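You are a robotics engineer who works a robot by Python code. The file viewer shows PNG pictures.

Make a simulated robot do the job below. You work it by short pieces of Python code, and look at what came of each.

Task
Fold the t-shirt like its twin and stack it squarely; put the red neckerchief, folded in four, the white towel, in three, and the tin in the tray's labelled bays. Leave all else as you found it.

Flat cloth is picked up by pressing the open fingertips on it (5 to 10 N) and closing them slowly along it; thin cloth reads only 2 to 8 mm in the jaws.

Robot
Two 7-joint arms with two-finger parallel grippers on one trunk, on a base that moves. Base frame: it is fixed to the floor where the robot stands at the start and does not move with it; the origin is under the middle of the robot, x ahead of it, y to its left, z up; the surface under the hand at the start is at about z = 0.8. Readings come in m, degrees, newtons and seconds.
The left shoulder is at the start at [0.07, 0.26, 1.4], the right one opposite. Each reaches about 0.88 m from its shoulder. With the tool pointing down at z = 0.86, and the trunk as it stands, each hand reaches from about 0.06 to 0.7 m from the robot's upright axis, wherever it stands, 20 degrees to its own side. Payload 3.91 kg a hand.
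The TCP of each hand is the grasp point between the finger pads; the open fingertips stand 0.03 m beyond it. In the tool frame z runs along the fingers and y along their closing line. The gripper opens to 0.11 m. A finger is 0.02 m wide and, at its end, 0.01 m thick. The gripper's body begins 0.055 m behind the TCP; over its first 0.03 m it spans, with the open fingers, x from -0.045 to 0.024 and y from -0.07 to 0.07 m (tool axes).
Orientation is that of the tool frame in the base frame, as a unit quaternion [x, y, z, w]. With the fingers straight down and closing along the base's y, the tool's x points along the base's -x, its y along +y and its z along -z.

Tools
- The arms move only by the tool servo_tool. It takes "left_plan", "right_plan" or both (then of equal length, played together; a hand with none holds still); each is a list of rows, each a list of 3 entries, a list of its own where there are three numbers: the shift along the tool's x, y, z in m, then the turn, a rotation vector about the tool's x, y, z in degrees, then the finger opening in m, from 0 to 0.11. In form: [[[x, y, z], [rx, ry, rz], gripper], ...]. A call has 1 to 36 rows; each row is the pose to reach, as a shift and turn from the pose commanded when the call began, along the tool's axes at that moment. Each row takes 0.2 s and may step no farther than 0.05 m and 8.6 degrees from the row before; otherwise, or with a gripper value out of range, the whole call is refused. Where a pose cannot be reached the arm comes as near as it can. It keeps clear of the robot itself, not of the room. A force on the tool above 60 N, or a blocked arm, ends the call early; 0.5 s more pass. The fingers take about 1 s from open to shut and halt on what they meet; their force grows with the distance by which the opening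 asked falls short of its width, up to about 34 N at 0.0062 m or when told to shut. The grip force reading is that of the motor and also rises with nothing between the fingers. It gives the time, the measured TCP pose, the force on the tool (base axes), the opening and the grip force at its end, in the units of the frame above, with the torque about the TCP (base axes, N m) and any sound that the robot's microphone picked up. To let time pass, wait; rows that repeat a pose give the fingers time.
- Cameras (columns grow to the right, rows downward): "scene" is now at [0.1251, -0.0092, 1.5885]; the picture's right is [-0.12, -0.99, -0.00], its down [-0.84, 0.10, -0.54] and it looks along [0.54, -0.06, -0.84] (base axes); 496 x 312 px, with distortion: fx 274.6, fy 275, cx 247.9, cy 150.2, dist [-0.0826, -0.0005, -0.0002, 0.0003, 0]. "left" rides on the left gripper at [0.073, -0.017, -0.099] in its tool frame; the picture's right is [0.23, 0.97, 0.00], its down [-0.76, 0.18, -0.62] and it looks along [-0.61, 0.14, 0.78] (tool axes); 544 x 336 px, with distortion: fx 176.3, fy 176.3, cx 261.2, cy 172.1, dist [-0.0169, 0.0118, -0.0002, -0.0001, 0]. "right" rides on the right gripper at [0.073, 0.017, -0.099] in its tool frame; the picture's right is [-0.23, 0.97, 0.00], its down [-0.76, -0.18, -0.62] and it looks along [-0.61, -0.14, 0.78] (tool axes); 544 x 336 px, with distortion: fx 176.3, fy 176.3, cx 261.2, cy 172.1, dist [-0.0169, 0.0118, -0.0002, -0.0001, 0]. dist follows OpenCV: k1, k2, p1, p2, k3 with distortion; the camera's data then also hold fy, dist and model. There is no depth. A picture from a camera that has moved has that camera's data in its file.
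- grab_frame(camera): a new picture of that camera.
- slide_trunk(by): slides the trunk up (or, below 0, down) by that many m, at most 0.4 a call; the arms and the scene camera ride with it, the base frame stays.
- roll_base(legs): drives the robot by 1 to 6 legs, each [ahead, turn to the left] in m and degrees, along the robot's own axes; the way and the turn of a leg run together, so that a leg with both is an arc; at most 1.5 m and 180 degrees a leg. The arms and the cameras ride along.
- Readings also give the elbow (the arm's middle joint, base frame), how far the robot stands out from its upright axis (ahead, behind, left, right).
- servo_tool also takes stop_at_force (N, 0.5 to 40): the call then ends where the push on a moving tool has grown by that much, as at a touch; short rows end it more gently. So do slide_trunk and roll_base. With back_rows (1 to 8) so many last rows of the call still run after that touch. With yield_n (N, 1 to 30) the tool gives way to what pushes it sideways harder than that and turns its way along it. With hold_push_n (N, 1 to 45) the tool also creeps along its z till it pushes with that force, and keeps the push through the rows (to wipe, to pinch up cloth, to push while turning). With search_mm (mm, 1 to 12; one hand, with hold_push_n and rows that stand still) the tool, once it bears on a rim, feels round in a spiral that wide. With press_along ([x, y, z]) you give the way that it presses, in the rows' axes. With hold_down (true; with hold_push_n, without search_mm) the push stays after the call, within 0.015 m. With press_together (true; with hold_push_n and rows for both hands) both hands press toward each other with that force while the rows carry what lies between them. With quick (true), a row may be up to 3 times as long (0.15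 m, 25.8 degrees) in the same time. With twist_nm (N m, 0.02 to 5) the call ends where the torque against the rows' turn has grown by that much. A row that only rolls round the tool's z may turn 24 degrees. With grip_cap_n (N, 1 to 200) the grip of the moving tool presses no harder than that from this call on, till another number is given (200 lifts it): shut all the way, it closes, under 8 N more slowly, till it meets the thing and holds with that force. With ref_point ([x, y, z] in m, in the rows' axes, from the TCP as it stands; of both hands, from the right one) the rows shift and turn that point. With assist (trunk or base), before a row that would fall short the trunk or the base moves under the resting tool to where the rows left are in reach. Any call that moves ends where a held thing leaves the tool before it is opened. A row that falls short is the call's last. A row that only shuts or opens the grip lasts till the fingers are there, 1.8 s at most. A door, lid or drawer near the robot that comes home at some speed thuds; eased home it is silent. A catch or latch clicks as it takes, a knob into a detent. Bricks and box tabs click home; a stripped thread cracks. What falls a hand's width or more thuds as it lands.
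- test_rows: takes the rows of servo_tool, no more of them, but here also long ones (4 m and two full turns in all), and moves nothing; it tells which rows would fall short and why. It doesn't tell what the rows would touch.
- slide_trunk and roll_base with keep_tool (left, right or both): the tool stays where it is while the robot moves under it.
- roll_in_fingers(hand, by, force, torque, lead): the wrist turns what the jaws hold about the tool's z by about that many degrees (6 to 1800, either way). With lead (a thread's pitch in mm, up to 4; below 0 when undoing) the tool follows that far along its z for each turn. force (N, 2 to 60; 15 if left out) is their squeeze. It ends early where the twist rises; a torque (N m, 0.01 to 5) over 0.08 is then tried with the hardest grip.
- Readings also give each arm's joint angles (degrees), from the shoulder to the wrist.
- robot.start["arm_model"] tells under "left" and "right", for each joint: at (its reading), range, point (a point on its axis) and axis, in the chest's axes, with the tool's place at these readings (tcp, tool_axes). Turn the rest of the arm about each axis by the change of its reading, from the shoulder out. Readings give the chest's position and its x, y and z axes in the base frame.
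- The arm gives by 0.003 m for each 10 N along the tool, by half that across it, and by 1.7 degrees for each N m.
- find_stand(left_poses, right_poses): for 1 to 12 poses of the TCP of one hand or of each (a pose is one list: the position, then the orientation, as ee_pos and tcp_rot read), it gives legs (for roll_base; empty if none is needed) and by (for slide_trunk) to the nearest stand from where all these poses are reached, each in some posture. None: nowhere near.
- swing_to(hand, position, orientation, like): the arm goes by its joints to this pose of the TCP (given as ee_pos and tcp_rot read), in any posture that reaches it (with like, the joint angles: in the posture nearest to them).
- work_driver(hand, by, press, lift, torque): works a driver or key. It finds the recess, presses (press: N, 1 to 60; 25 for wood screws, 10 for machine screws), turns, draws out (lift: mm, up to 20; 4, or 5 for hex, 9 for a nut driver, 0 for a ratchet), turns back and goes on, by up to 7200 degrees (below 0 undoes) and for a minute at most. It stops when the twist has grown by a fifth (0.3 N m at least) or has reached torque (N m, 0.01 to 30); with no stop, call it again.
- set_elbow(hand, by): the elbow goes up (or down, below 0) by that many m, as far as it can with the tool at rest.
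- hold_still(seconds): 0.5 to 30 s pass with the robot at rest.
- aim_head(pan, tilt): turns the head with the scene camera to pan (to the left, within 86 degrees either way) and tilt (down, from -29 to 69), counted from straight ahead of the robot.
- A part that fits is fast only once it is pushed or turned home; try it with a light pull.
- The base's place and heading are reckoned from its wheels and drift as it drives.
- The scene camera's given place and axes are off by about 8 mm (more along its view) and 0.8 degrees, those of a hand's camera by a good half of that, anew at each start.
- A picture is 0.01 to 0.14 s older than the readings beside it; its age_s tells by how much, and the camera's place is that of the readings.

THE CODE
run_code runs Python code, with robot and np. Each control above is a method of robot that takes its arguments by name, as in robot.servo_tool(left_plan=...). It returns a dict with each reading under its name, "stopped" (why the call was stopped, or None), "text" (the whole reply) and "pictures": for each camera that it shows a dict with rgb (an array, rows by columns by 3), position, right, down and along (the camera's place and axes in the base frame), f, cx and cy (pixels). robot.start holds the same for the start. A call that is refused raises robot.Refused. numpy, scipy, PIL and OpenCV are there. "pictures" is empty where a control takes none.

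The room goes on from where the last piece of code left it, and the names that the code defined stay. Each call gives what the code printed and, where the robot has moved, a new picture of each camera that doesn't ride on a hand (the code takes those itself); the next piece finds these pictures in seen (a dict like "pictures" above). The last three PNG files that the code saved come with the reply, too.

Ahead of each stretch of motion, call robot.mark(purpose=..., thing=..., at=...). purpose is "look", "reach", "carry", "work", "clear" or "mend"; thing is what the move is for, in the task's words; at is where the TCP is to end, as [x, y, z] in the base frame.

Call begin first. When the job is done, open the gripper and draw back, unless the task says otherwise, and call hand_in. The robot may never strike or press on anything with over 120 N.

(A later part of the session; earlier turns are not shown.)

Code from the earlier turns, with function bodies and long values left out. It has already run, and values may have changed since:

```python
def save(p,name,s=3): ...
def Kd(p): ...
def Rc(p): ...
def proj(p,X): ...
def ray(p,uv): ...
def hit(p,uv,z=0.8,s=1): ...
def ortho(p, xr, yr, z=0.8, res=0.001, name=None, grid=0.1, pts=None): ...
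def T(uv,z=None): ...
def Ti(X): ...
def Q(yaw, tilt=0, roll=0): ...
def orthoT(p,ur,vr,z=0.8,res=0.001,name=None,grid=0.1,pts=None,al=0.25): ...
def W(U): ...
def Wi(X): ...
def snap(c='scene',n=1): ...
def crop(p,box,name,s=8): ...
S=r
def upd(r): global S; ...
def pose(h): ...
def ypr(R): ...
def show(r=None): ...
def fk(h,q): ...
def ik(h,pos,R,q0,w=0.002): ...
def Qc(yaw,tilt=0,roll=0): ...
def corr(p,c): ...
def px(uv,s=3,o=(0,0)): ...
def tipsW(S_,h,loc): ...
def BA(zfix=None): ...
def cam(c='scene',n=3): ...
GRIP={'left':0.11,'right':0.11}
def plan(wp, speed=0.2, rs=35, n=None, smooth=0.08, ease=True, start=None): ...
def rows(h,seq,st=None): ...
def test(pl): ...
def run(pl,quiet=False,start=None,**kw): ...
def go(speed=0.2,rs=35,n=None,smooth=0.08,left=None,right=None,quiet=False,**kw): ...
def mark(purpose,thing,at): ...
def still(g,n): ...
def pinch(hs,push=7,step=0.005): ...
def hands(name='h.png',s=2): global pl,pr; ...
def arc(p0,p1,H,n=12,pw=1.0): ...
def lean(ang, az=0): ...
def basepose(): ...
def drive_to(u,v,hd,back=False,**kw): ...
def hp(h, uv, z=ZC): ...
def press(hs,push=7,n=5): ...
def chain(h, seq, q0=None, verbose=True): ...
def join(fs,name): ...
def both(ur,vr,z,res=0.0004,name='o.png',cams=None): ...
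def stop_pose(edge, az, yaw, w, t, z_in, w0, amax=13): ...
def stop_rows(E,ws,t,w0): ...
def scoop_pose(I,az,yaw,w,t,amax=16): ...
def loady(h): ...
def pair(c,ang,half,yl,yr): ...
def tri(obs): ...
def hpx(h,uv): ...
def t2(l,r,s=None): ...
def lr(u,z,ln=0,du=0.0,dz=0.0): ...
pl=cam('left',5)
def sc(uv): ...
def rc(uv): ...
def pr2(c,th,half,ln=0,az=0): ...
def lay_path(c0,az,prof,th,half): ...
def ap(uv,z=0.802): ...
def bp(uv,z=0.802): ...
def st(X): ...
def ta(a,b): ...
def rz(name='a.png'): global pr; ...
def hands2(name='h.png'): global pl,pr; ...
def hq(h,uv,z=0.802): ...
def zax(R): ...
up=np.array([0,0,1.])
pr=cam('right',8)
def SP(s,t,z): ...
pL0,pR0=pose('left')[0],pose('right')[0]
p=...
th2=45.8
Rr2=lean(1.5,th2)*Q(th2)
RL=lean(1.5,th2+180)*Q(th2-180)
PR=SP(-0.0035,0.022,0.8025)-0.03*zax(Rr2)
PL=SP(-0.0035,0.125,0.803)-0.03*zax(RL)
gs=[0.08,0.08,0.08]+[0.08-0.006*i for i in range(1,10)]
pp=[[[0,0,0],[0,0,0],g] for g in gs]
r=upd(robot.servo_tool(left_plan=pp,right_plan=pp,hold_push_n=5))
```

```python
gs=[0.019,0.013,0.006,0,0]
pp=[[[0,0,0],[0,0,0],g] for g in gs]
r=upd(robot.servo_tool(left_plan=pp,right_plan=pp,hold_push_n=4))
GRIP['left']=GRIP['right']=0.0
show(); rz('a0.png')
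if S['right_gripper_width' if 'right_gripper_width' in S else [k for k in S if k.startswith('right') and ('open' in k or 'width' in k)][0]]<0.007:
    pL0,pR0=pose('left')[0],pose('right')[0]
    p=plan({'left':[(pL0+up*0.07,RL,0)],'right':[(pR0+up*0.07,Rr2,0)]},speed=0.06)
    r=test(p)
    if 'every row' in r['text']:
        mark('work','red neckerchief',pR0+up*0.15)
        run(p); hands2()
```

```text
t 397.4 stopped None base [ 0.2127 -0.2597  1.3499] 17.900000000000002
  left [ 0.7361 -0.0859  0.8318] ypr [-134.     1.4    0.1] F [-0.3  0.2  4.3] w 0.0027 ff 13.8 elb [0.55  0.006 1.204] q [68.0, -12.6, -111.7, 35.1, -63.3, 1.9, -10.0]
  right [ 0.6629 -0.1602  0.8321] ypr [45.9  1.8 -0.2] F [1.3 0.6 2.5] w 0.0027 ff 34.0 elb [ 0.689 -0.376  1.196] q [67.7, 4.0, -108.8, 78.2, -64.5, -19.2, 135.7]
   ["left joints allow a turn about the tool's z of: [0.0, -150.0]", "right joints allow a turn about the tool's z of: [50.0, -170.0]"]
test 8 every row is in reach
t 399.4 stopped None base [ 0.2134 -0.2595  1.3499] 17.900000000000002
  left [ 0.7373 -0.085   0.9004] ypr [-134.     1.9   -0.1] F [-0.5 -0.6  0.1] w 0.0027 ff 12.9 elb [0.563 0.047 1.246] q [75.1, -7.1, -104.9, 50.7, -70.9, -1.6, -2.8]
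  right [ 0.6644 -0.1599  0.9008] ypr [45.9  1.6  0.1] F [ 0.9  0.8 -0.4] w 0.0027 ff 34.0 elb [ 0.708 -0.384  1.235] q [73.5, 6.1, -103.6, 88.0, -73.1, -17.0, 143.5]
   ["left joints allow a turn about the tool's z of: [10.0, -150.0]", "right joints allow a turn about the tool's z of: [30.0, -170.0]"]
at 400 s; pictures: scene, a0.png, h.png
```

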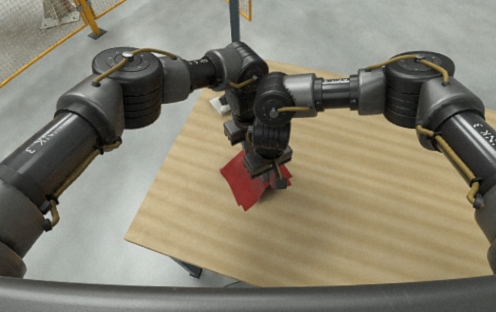

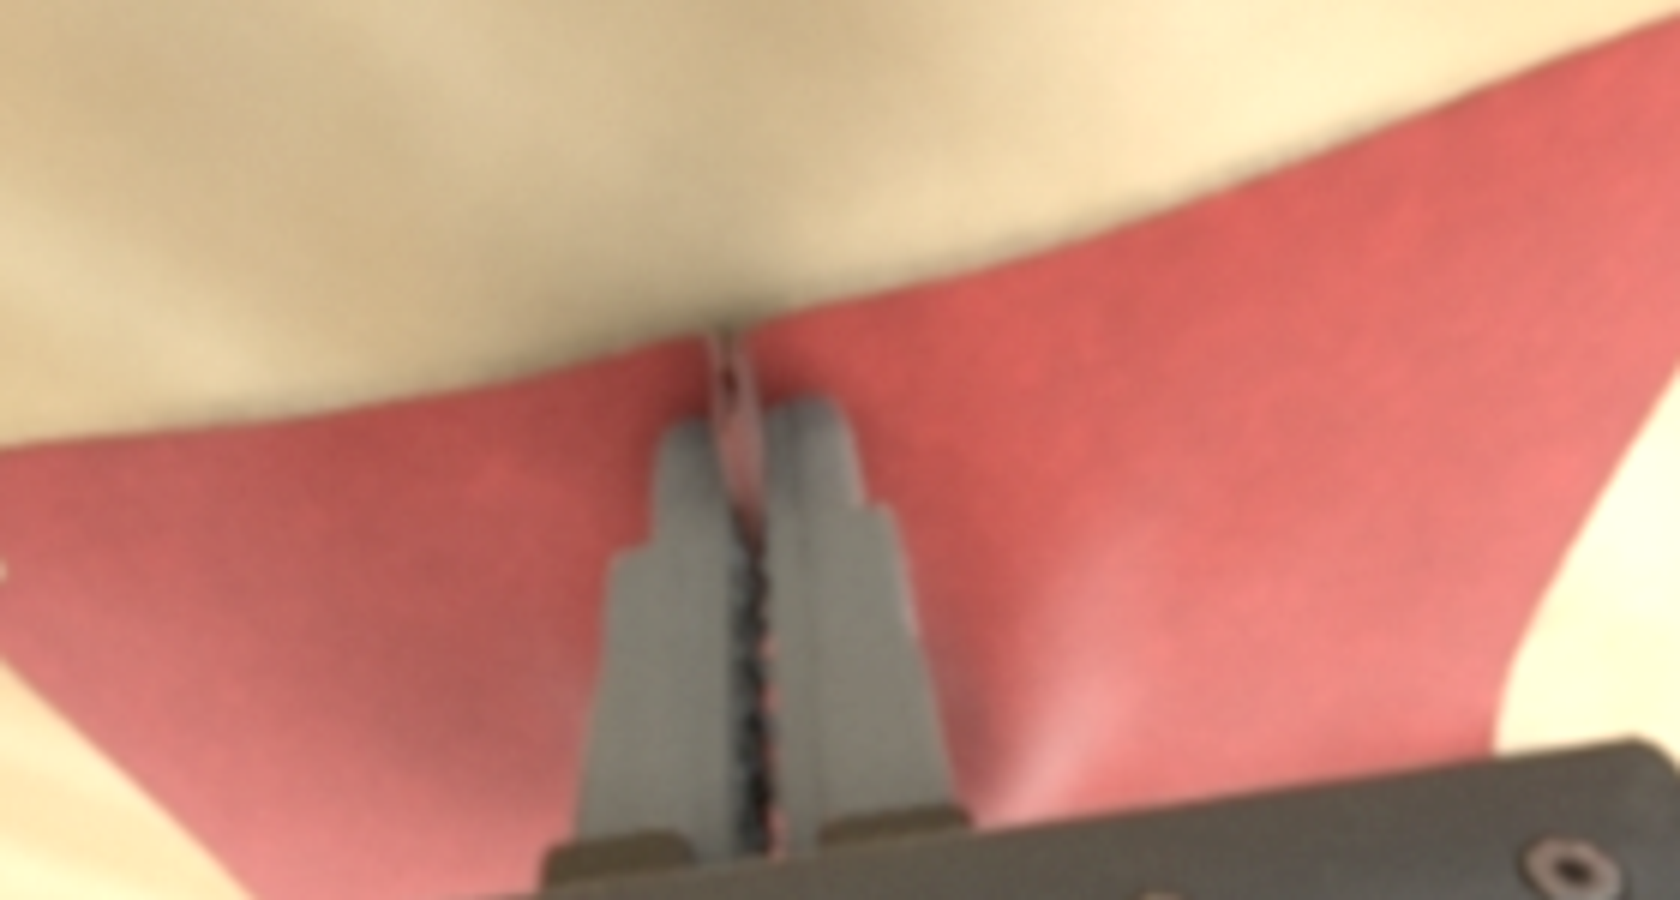

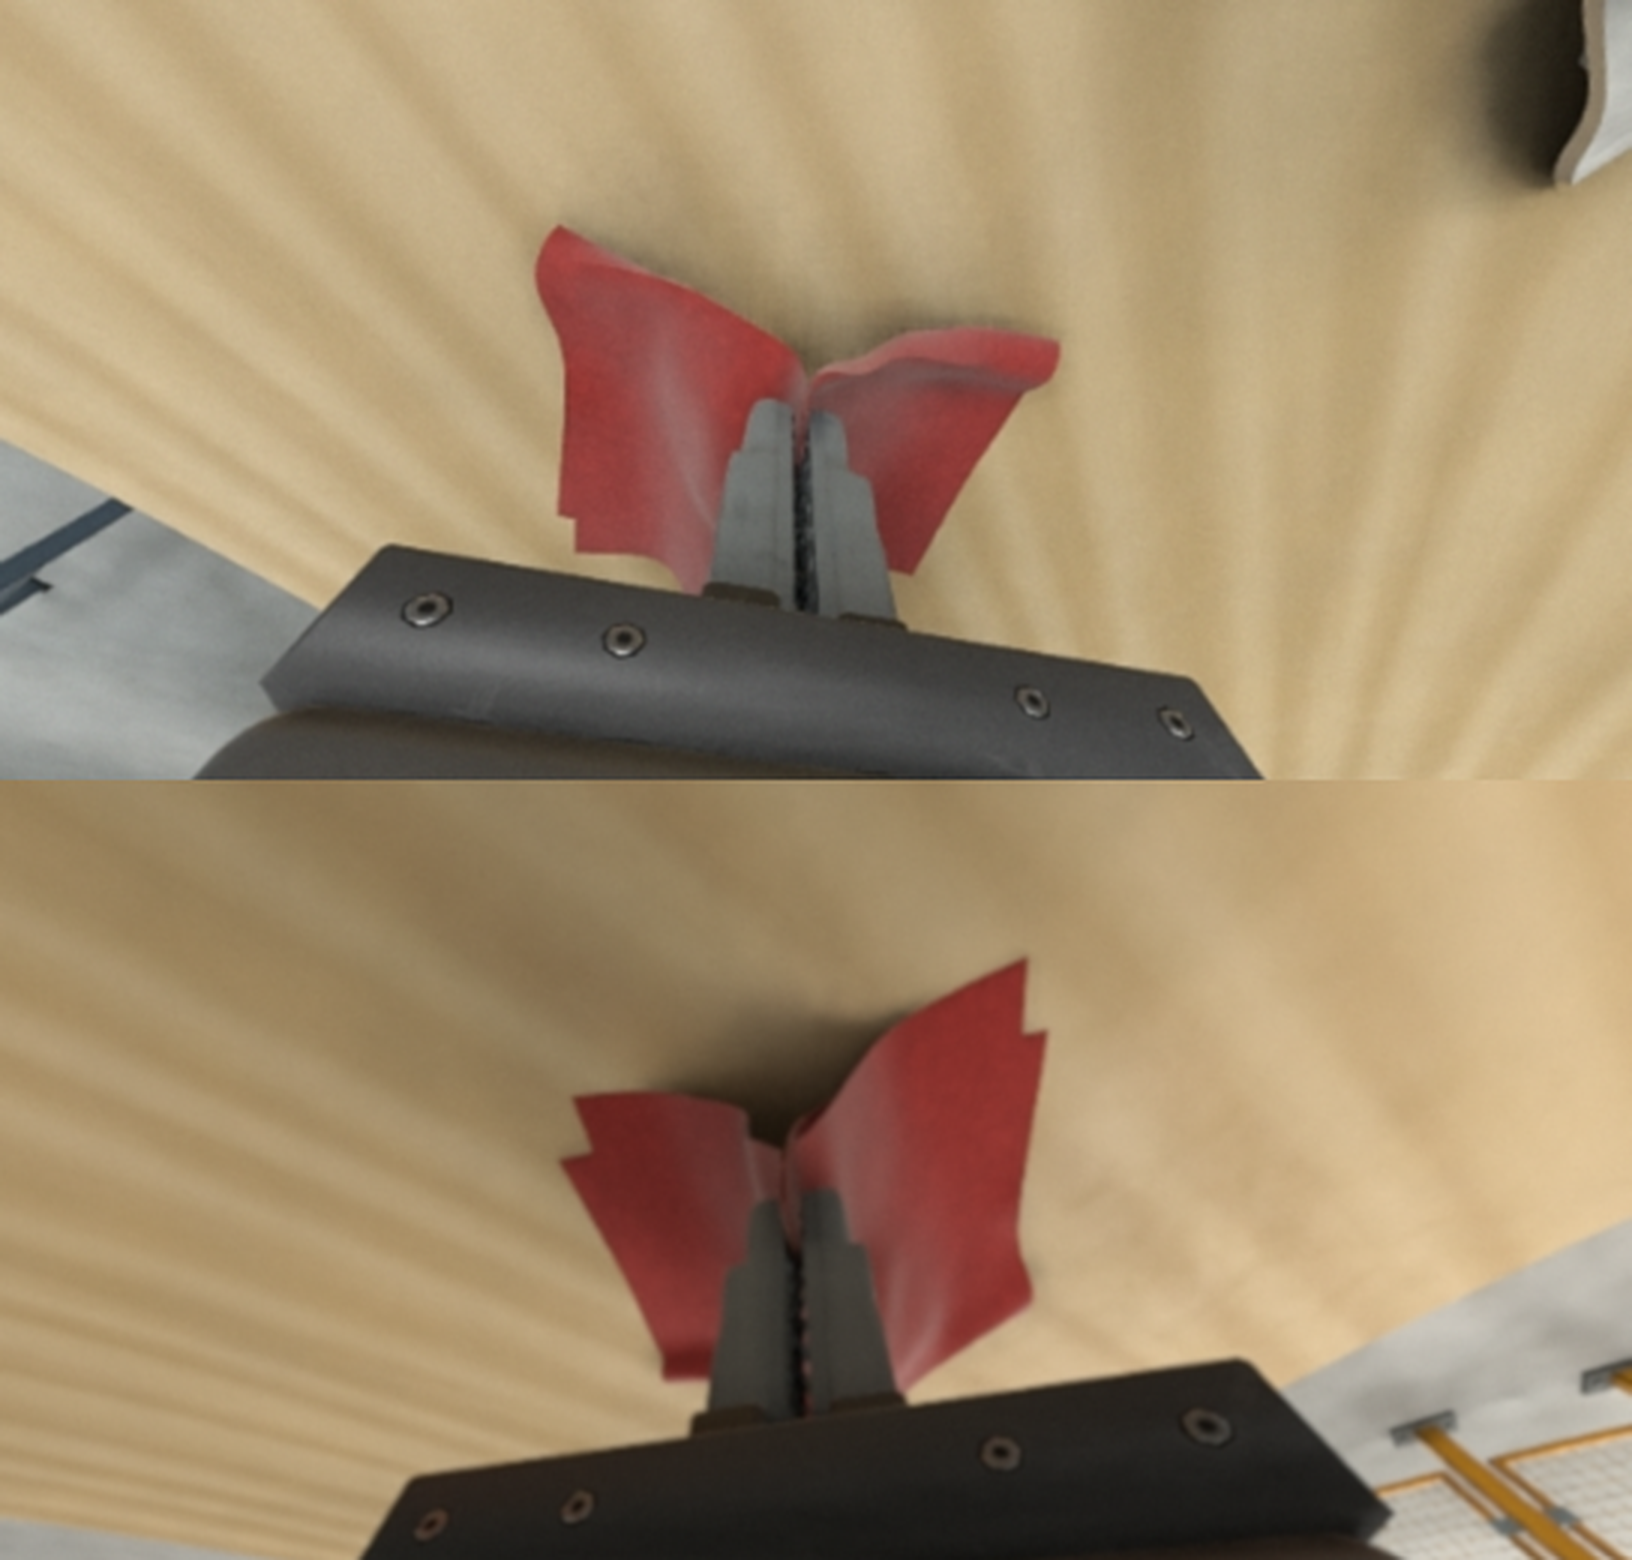

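```python
pL0,pR0=pose('left')[0],pose('right')[0]
c0=(pL0+pR0)/2; half2=np.linalg.norm((pL0-pR0)[:2])/2-0.0002; th0=np.degrees(np.arctan2(*(pL0-pR0)[1::-1])); print(c0,half2,th0)
def pr3(c,th,half,ln=1.7):
    d=np.array([np.cos(np.radians(th)),np.sin(np.radians(th)),0])*half
    return (np.array(c)+d,lean(ln,th+180)*Q(th-180)),(np.array(c)-d,lean(ln,th)*Q(th))
u0,v0,h0=basepose()
def RB(x,y,z,b=None):
    u0,v0,h0=b or basepose(); c,s=np.cos(np.radians(h0)),np.sin(np.radians(h0)); return np.array([u0+c*x-s*y,v0+s*x+c*y,z])
cE=RB(0.47,-0.03,1.03)
wps=[(c0+up*0.06,th0)]+[(c0+up*0.06+(cE-c0-up*0.06)*f+up*0.02*np.sin(np.pi*f),th0+(90+h0-th0)*f**1.3) for f in (0.2,0.4,0.6,0.8,1.0)]
LR=[pr3(c,t,half2) for c,t in wps]
p=plan({'left':[(l[0],l[1],0) for l,r_ in LR],'right':[(r_[0],r_[1],0) for l,r_ in LR]},speed=0.08,rs=25)
r=test(p)
if 'every row' in r['text']:
    mark('carry','red neckerchief',[0.70,-1.69,0.845])
    run(p); hands2(); ps=cam('scene'); save(ps,'s.png',3)
```

```text
[ 0.7008 -0.1225  0.9006] 0.052060142556254095 45.77235952479835
test 19 every row is in reach
t 403.9 stopped None base [ 0.2135 -0.2596  1.3487] 17.900000000000002
  left [ 0.6533 -0.0939  1.0292] ypr [-72.4   1.8   0.3] F [ 0.2 -0.2  0.1] w 0.0027 ff 13.0 elb [0.563 0.118 1.372] q [95.0, 3.2, -109.0, 98.1, -69.0, 1.9, 94.2]
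  right [ 0.6856 -0.193   1.0301] ypr [107.7   1.6   0.3] F [0.  0.7 0. ] w 0.0027 ff 33.9 elb [ 0.73  -0.414  1.385] q [97.4, 11.2, -112.8, 105.1, -65.8, 1.8, 93.0]
   ["left joints allow a turn about the tool's z of: [170.0, -80.0]", "right joints allow a turn about the tool's z of: [80.0, -170.0]"]
at 404 s; pictures: scene, h.png, s.png
```

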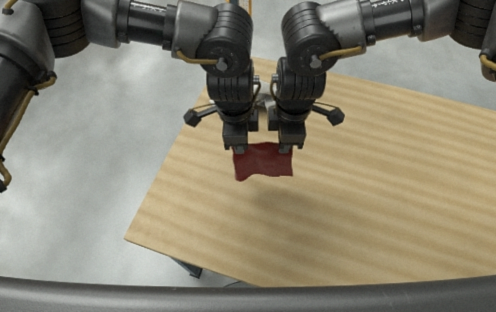

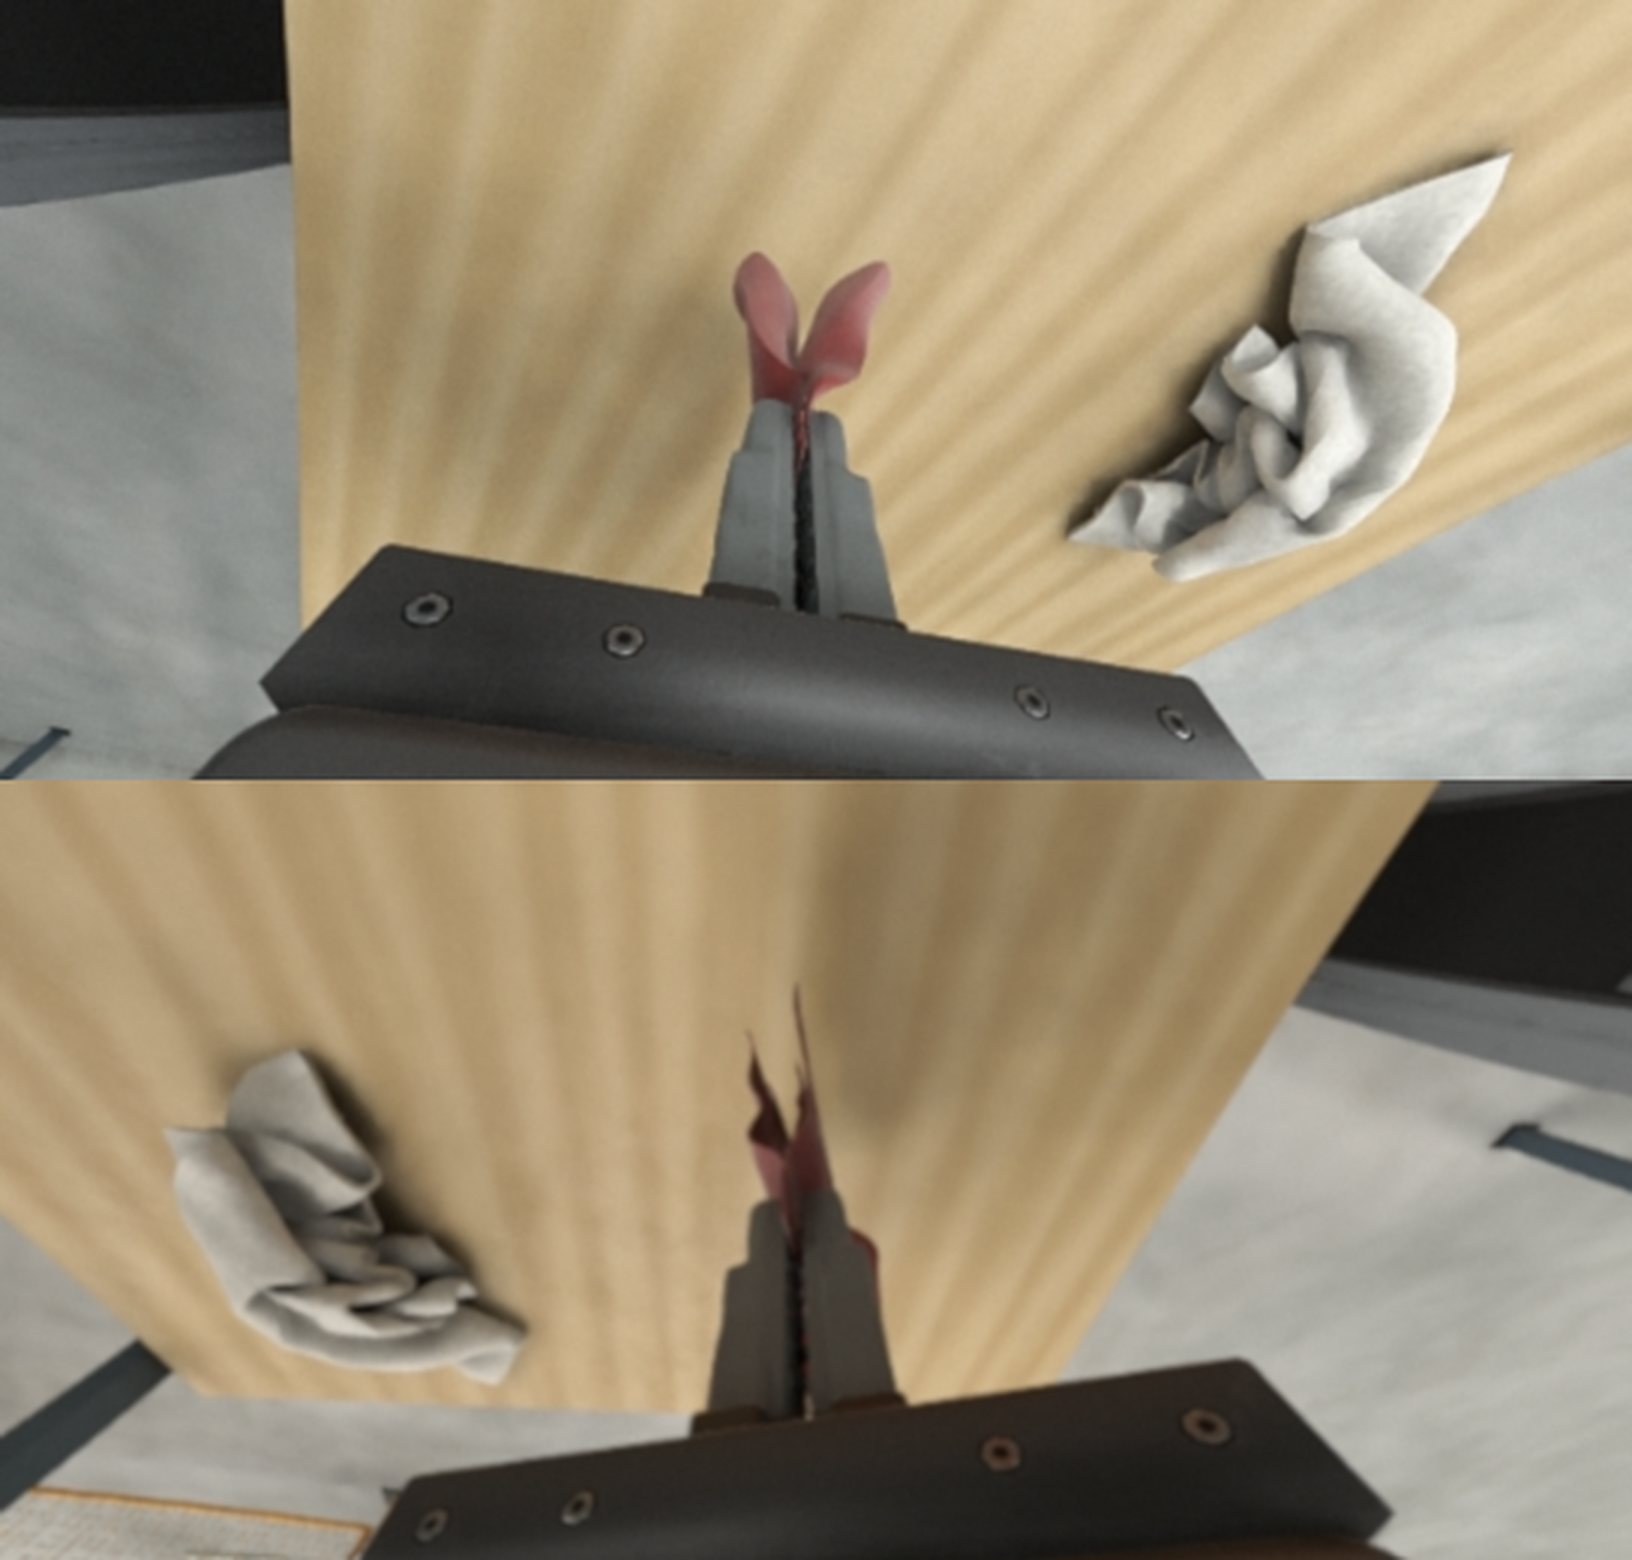

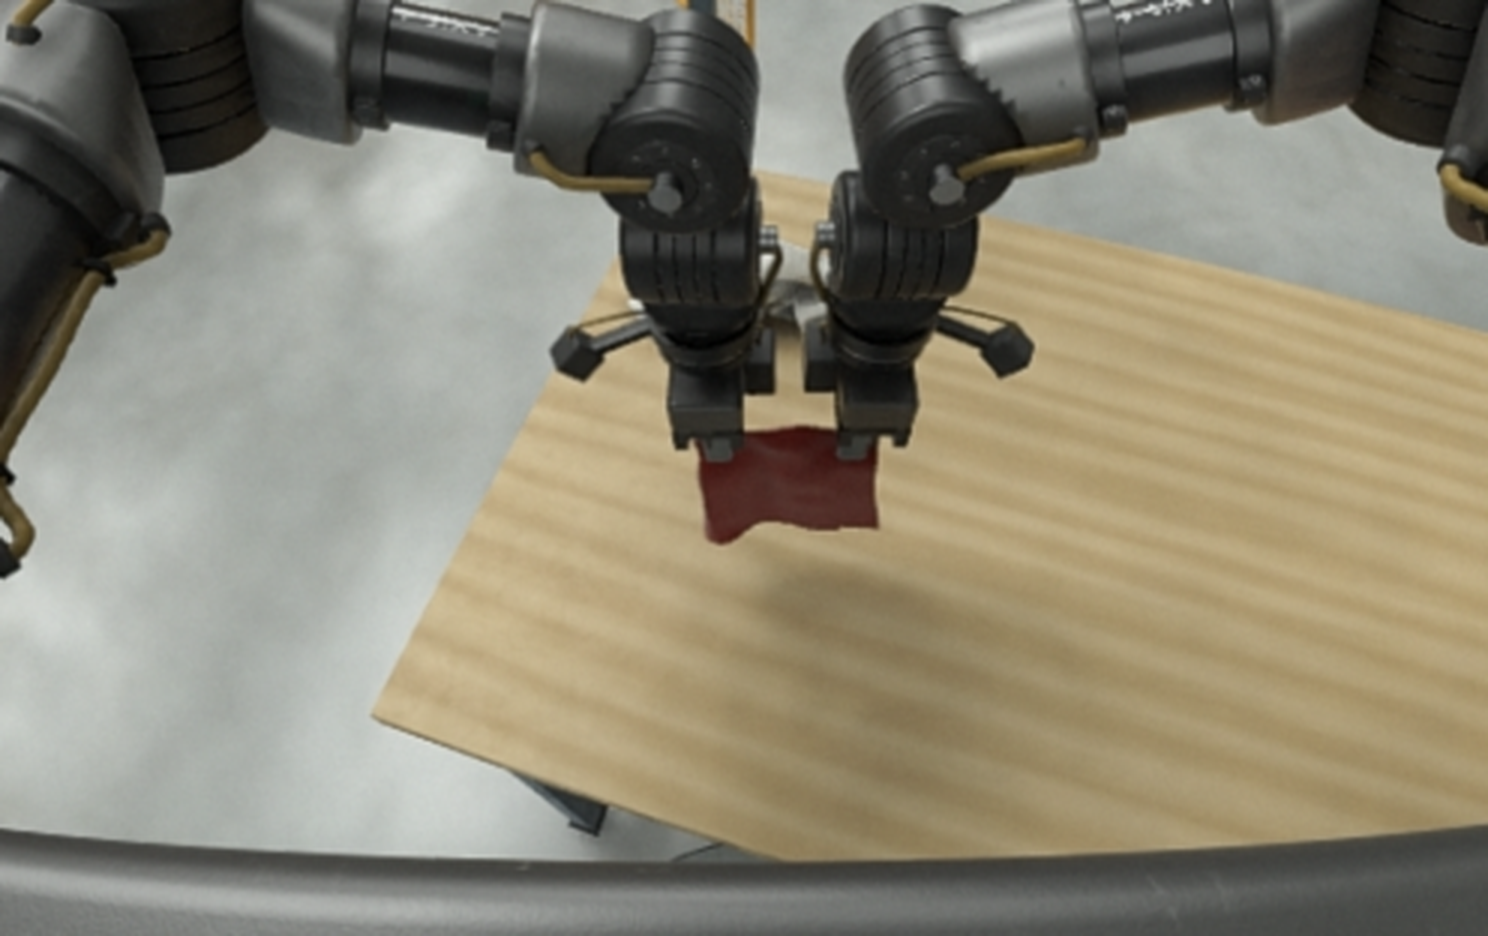

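```python
TW0=(pl,pr,ps)
u0,v0,h0=basepose()
a=np.degrees(np.arctan2(-1.45-v0,0.12-u0)); print(a)
r=upd(robot.roll_base(legs=[[0,float(a-h0)]])); show(); ps=cam('scene'); save(ps,'s.png',3); hands2()
```

```text
-94.49026542743292
t 409.6 stopped None base [ 0.2136 -0.2599  1.3487] -91.7
  left [ 0.2226 -0.7303  1.029 ] ypr [178.    1.8   0.3] F [-0.5  0.1  0.3] w 0.0027 ff 13.2 elb [ 0.452 -0.716  1.371] q [94.9, 3.3, -108.9, 98.0, -69.1, 1.9, 94.1]
  right [ 0.118  -0.7277  1.0295] ypr [-1.8  1.7  0.3] F [ 0.8 -0.3 -0.2] w 0.0027 ff 34.2 elb [-0.105 -0.695  1.385] q [97.3, 11.2, -112.8, 104.9, -65.8, 1.8, 92.8]
at 410 s; pictures: scene, s.png, h.png
```

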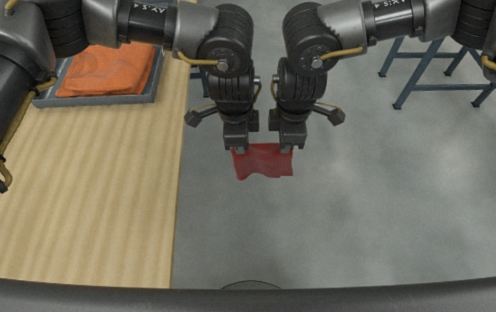

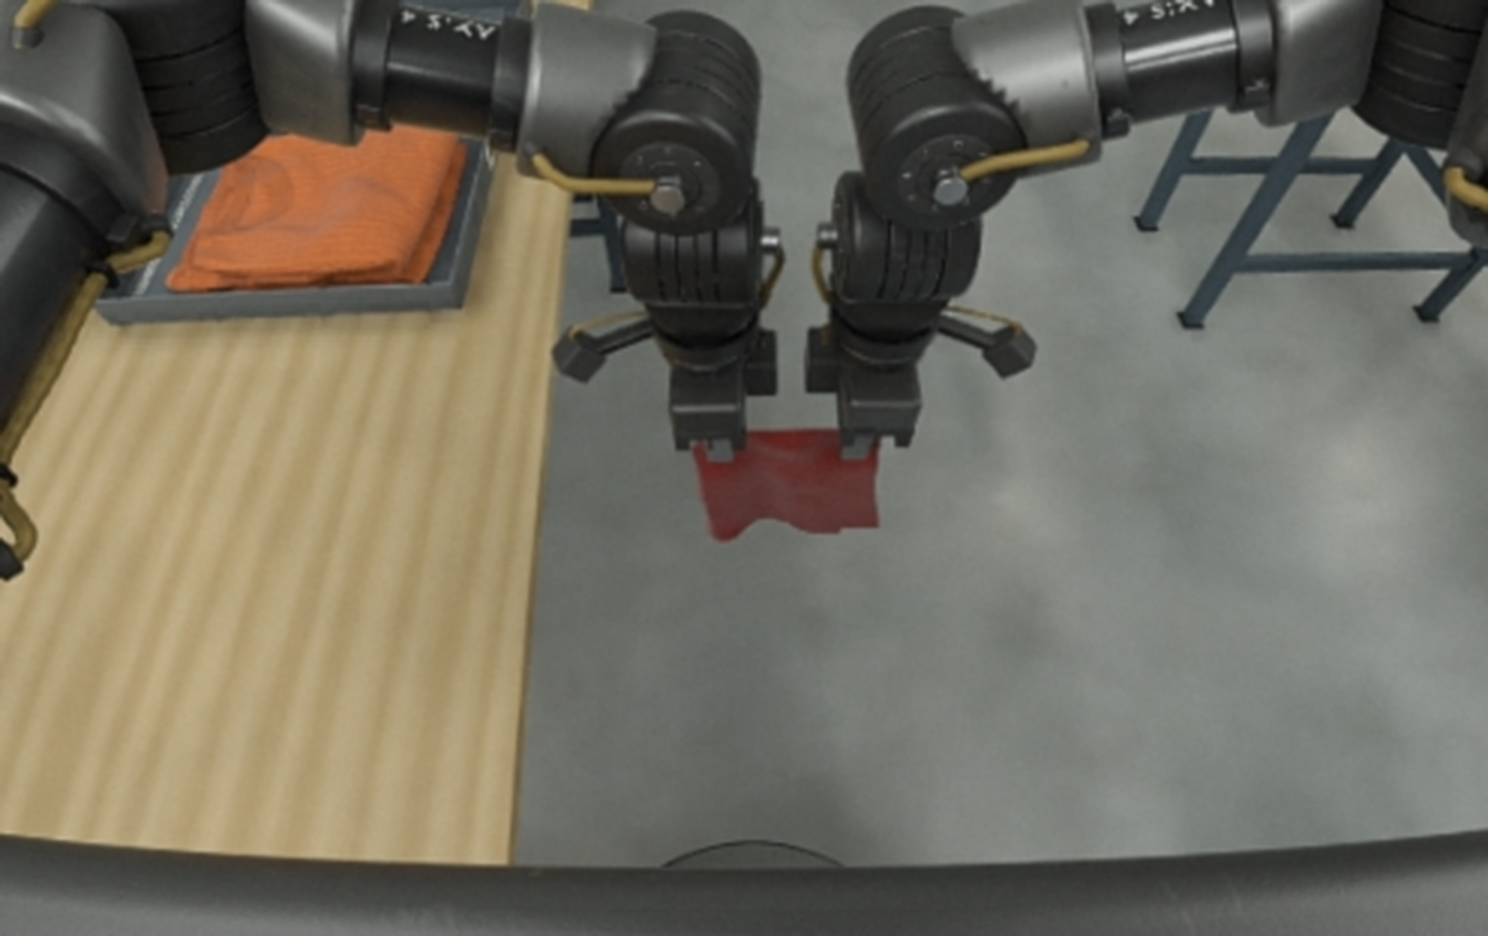

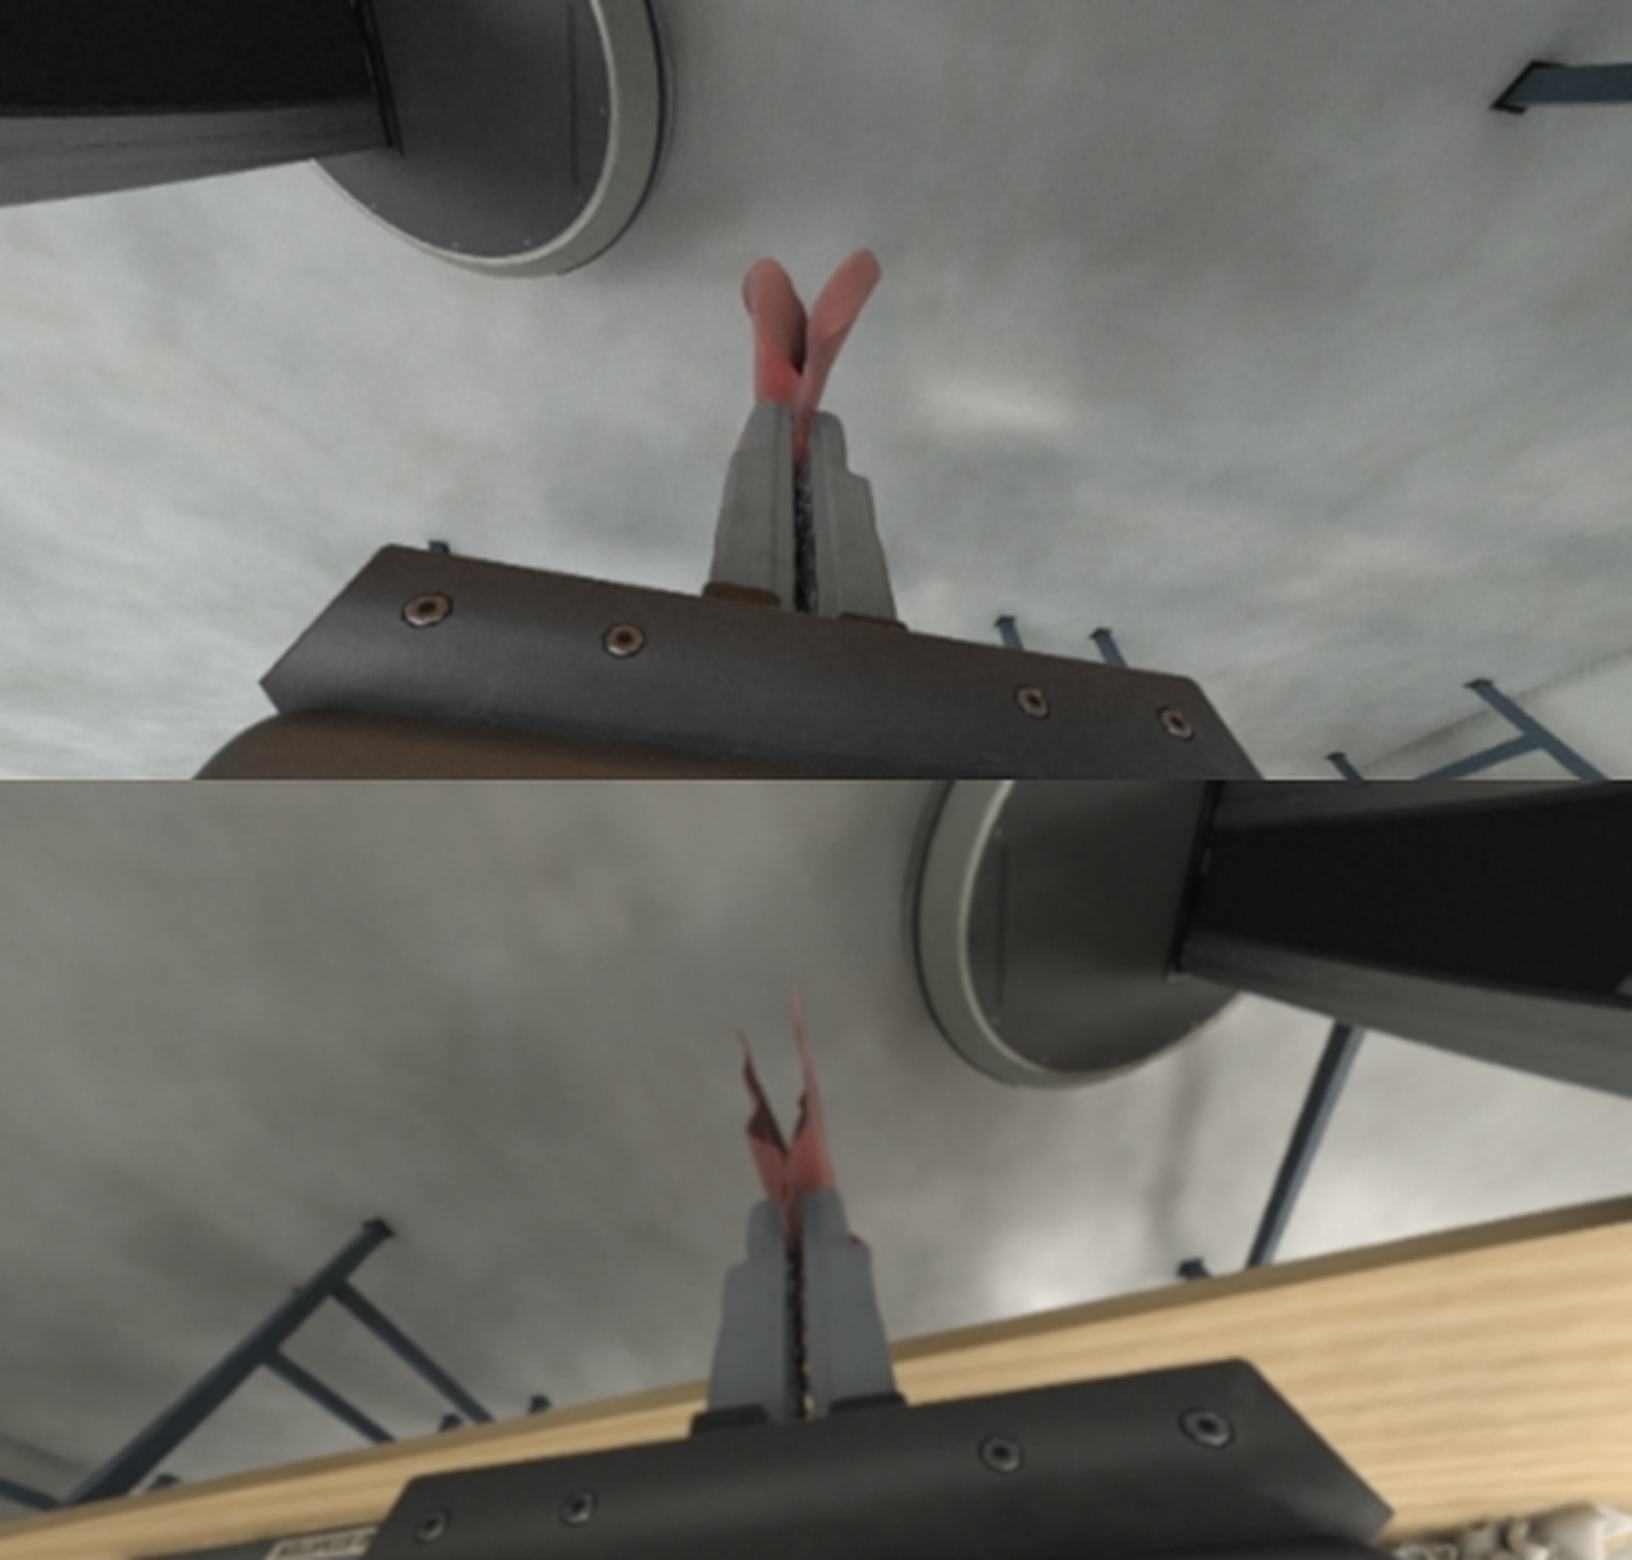

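```python
print(Wi(hit(ps,[(1190,322),(1147,225),(622,290)],z=0,s=3)))
u0,v0,h0=basepose()
d=(v0+1.485)/-np.sin(np.radians(h0)); print(d, u0+d*np.cos(np.radians(h0)))
r=upd(robot.roll_base(legs=[[float(d),0],[0.15,float(-h0+1.0)]])); show(); ps=cam('scene',5); save(ps,'s.png',3); hands2()
```

```text
[[-0.9419 -1.697   0.    ]
 [-0.9381 -2.0473  0.    ]
 [ 0.4861 -1.85    0.    ]]
1.2256856579331028 0.17724852026868068
t 420.6 stopped None base [ 0.2716 -1.5712  1.3487] 0.8999999999999986
  left [ 0.7412 -1.5412  1.0288] ypr [-89.5   1.8   0.2] F [ 0.1 -0.3  0.2] w 0.0027 ff 12.9 elb [ 0.715 -1.312  1.371] q [94.9, 3.2, -108.9, 98.0, -69.1, 1.9, 94.0]
  right [ 0.7428 -1.6456  1.0296] ypr [91.1  1.7  0.4] F [ 0.3  0.7 -0.2] w 0.0027 ff 34.5 elb [ 0.721 -1.87   1.385] q [97.3, 11.3, -112.8, 105.0, -65.8, 1.8, 92.5]
at 421 s; pictures: scene, s.png, h.png
```

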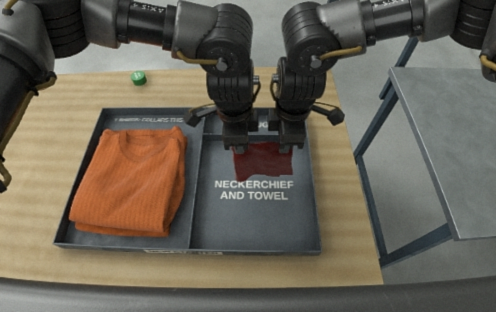

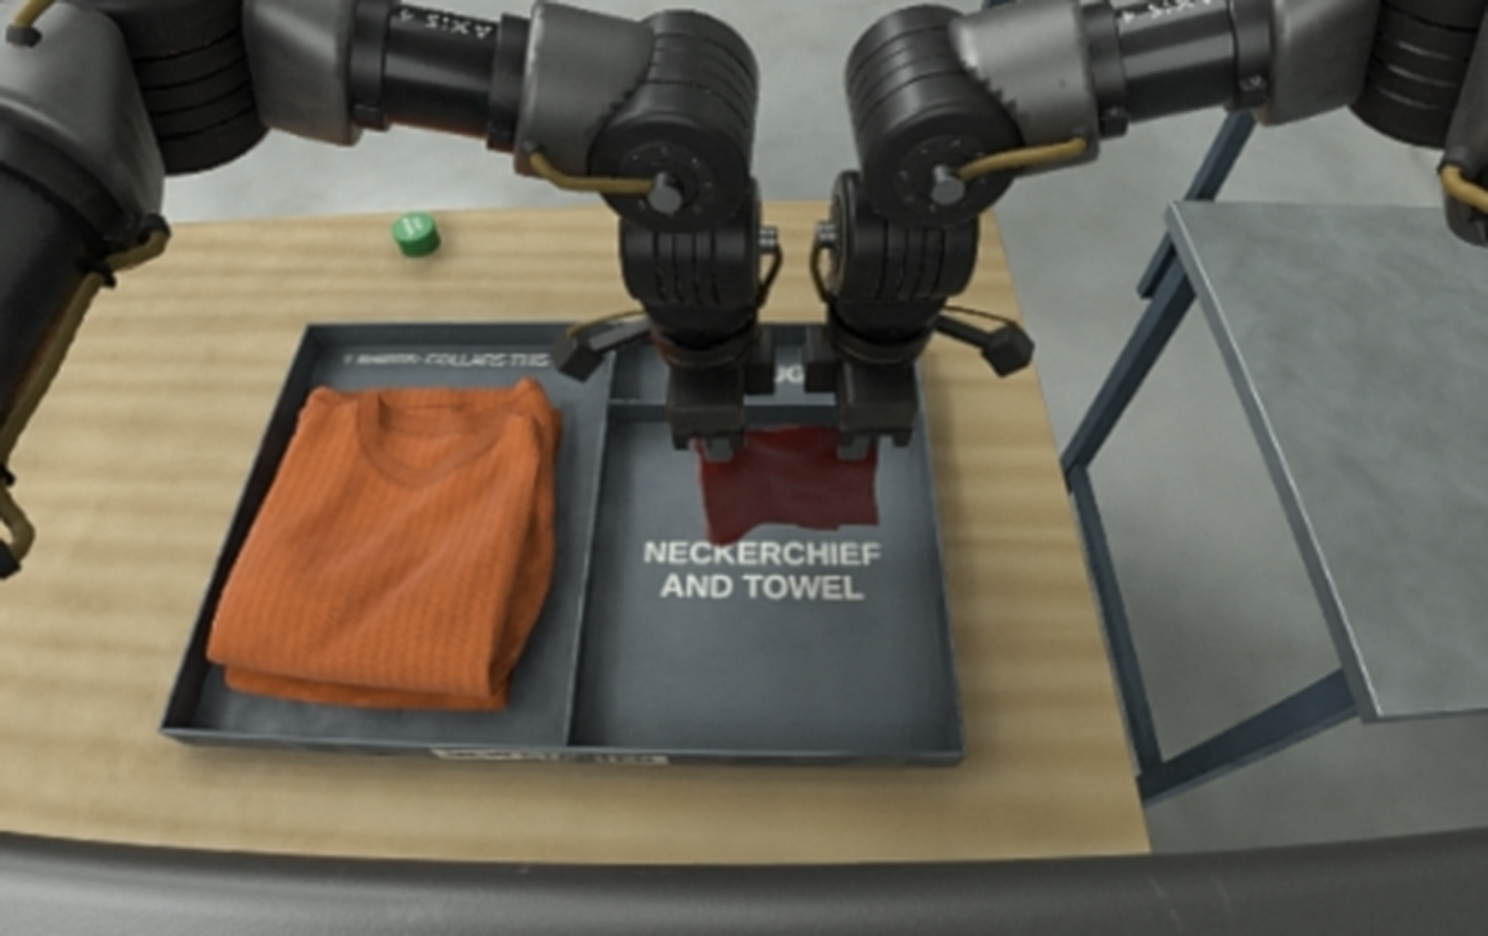

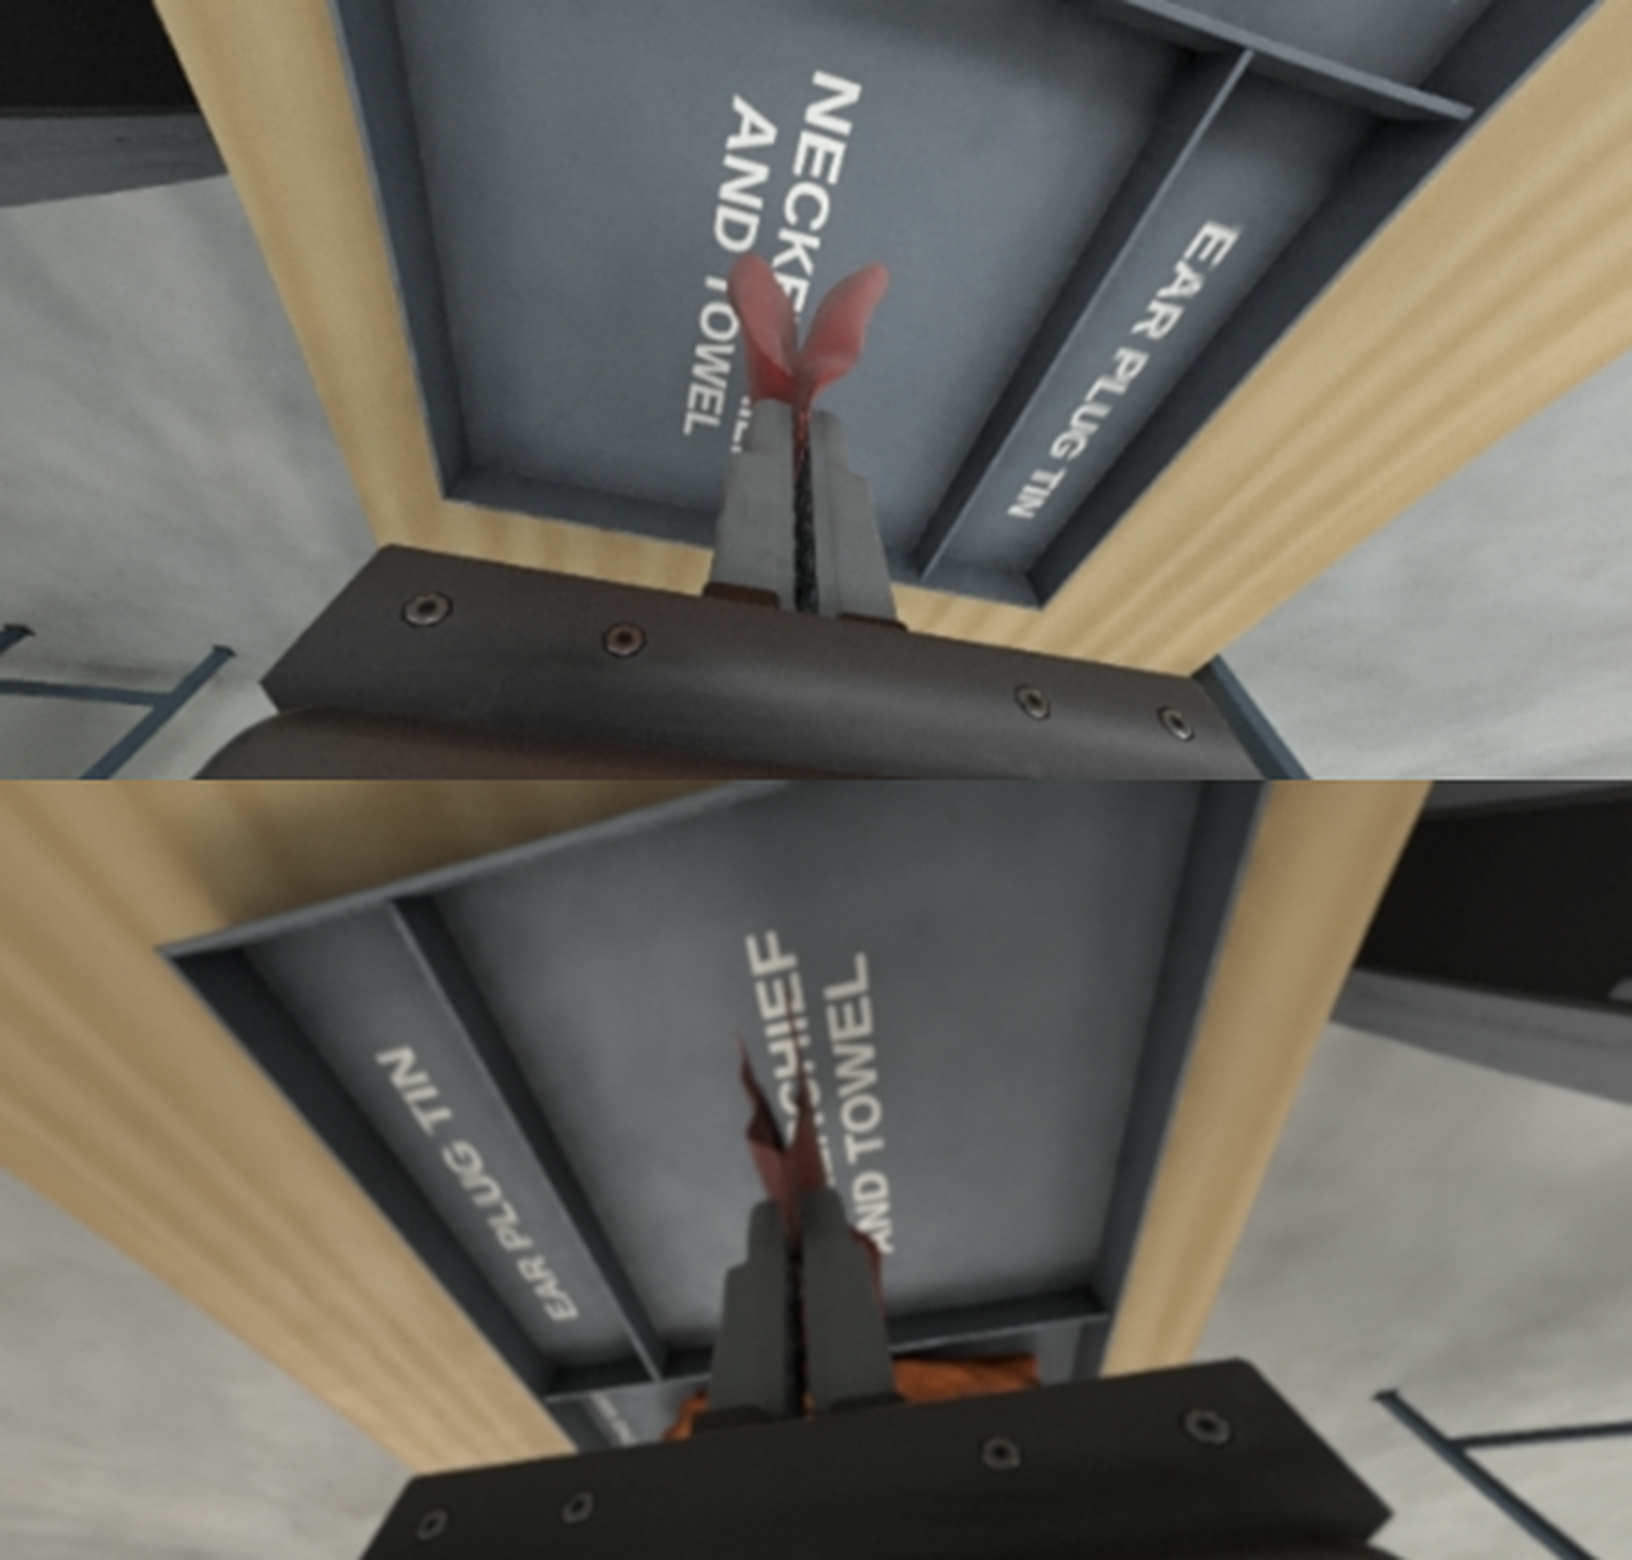

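```python
def LP(uv): return (pl,(np.array(uv,float)+0.5)/3-0.5)
def RP(uv): return (pr,(np.array(uv,float)-[0,780]+0.5)/3-0.5)
def SPX(uv): return (ps,(np.array(uv,float)+0.5)/3-0.5)
print('far-right top',tri([LP((922,577)),RP((390,901))]))
print('far-left top',tri([LP((1250,52)),RP((662,1380)),SPX((607,403))]))
print('near-right top',tri([LP((444,499)),SPX((963,755))]))
print('near-left top',tri([RP((1110,1314)),SPX((568,744))]))
print('tin bay far-right',tri([LP((1043,607)),RP((160,948))]),'far-left',tri([LP((1472,114)),RP((545,1398))]))
print('floor',hq('left',[(467,465),(915,556),(1192,48)],0.804),hq('right',[(428,897),(1096,1287),(648,1352)],0.804))
print('hang', tri([RP((795,988)),SPX((877,526))]), tri([LP((745,256)),SPX((718,541))]))
print('tin',Wi(hit(ps,[(413,226)],z=0.83,s=3)))
```

```text
far-right top (array([ 0.9031, -1.7443,  0.8301]), [0.0013, 0.0013])
far-left top (array([ 0.903 , -1.4141,  0.8309]), [0.0025, 0.0015, 0.0018])
near-right top (array([ 0.5426, -1.7449,  0.8387]), [0.0004, 0.0004])
near-left top (array([ 0.5484, -1.4153,  0.8349]), [0.0008, 0.0008])
tin bay far-right (array([ 1.0131, -1.7489,  0.8345]), [0.0006, 0.0006]) far-left (array([ 1.0114, -1.4126,  0.8301]), [0.0017, 0.0017])
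floor [[ 0.5433 -1.7403  0.804 ]
 [ 0.9014 -1.7458  0.804 ]
 [ 0.8958 -1.4156  0.804 ]] [[ 0.9012 -1.7437  0.804 ]
 [ 0.5445 -1.416   0.804 ]
 [ 0.9155 -1.424   0.804 ]]
hang (array([ 0.7356, -1.6814,  0.8761]), [0.0004, 0.0004]) (array([ 0.7188, -1.5347,  0.8738]), [0.0034, 0.0034])
tin [[ 1.1783 -1.1335  0.83  ]]
at 421 s; pictures: none, as the robot has not moved
```

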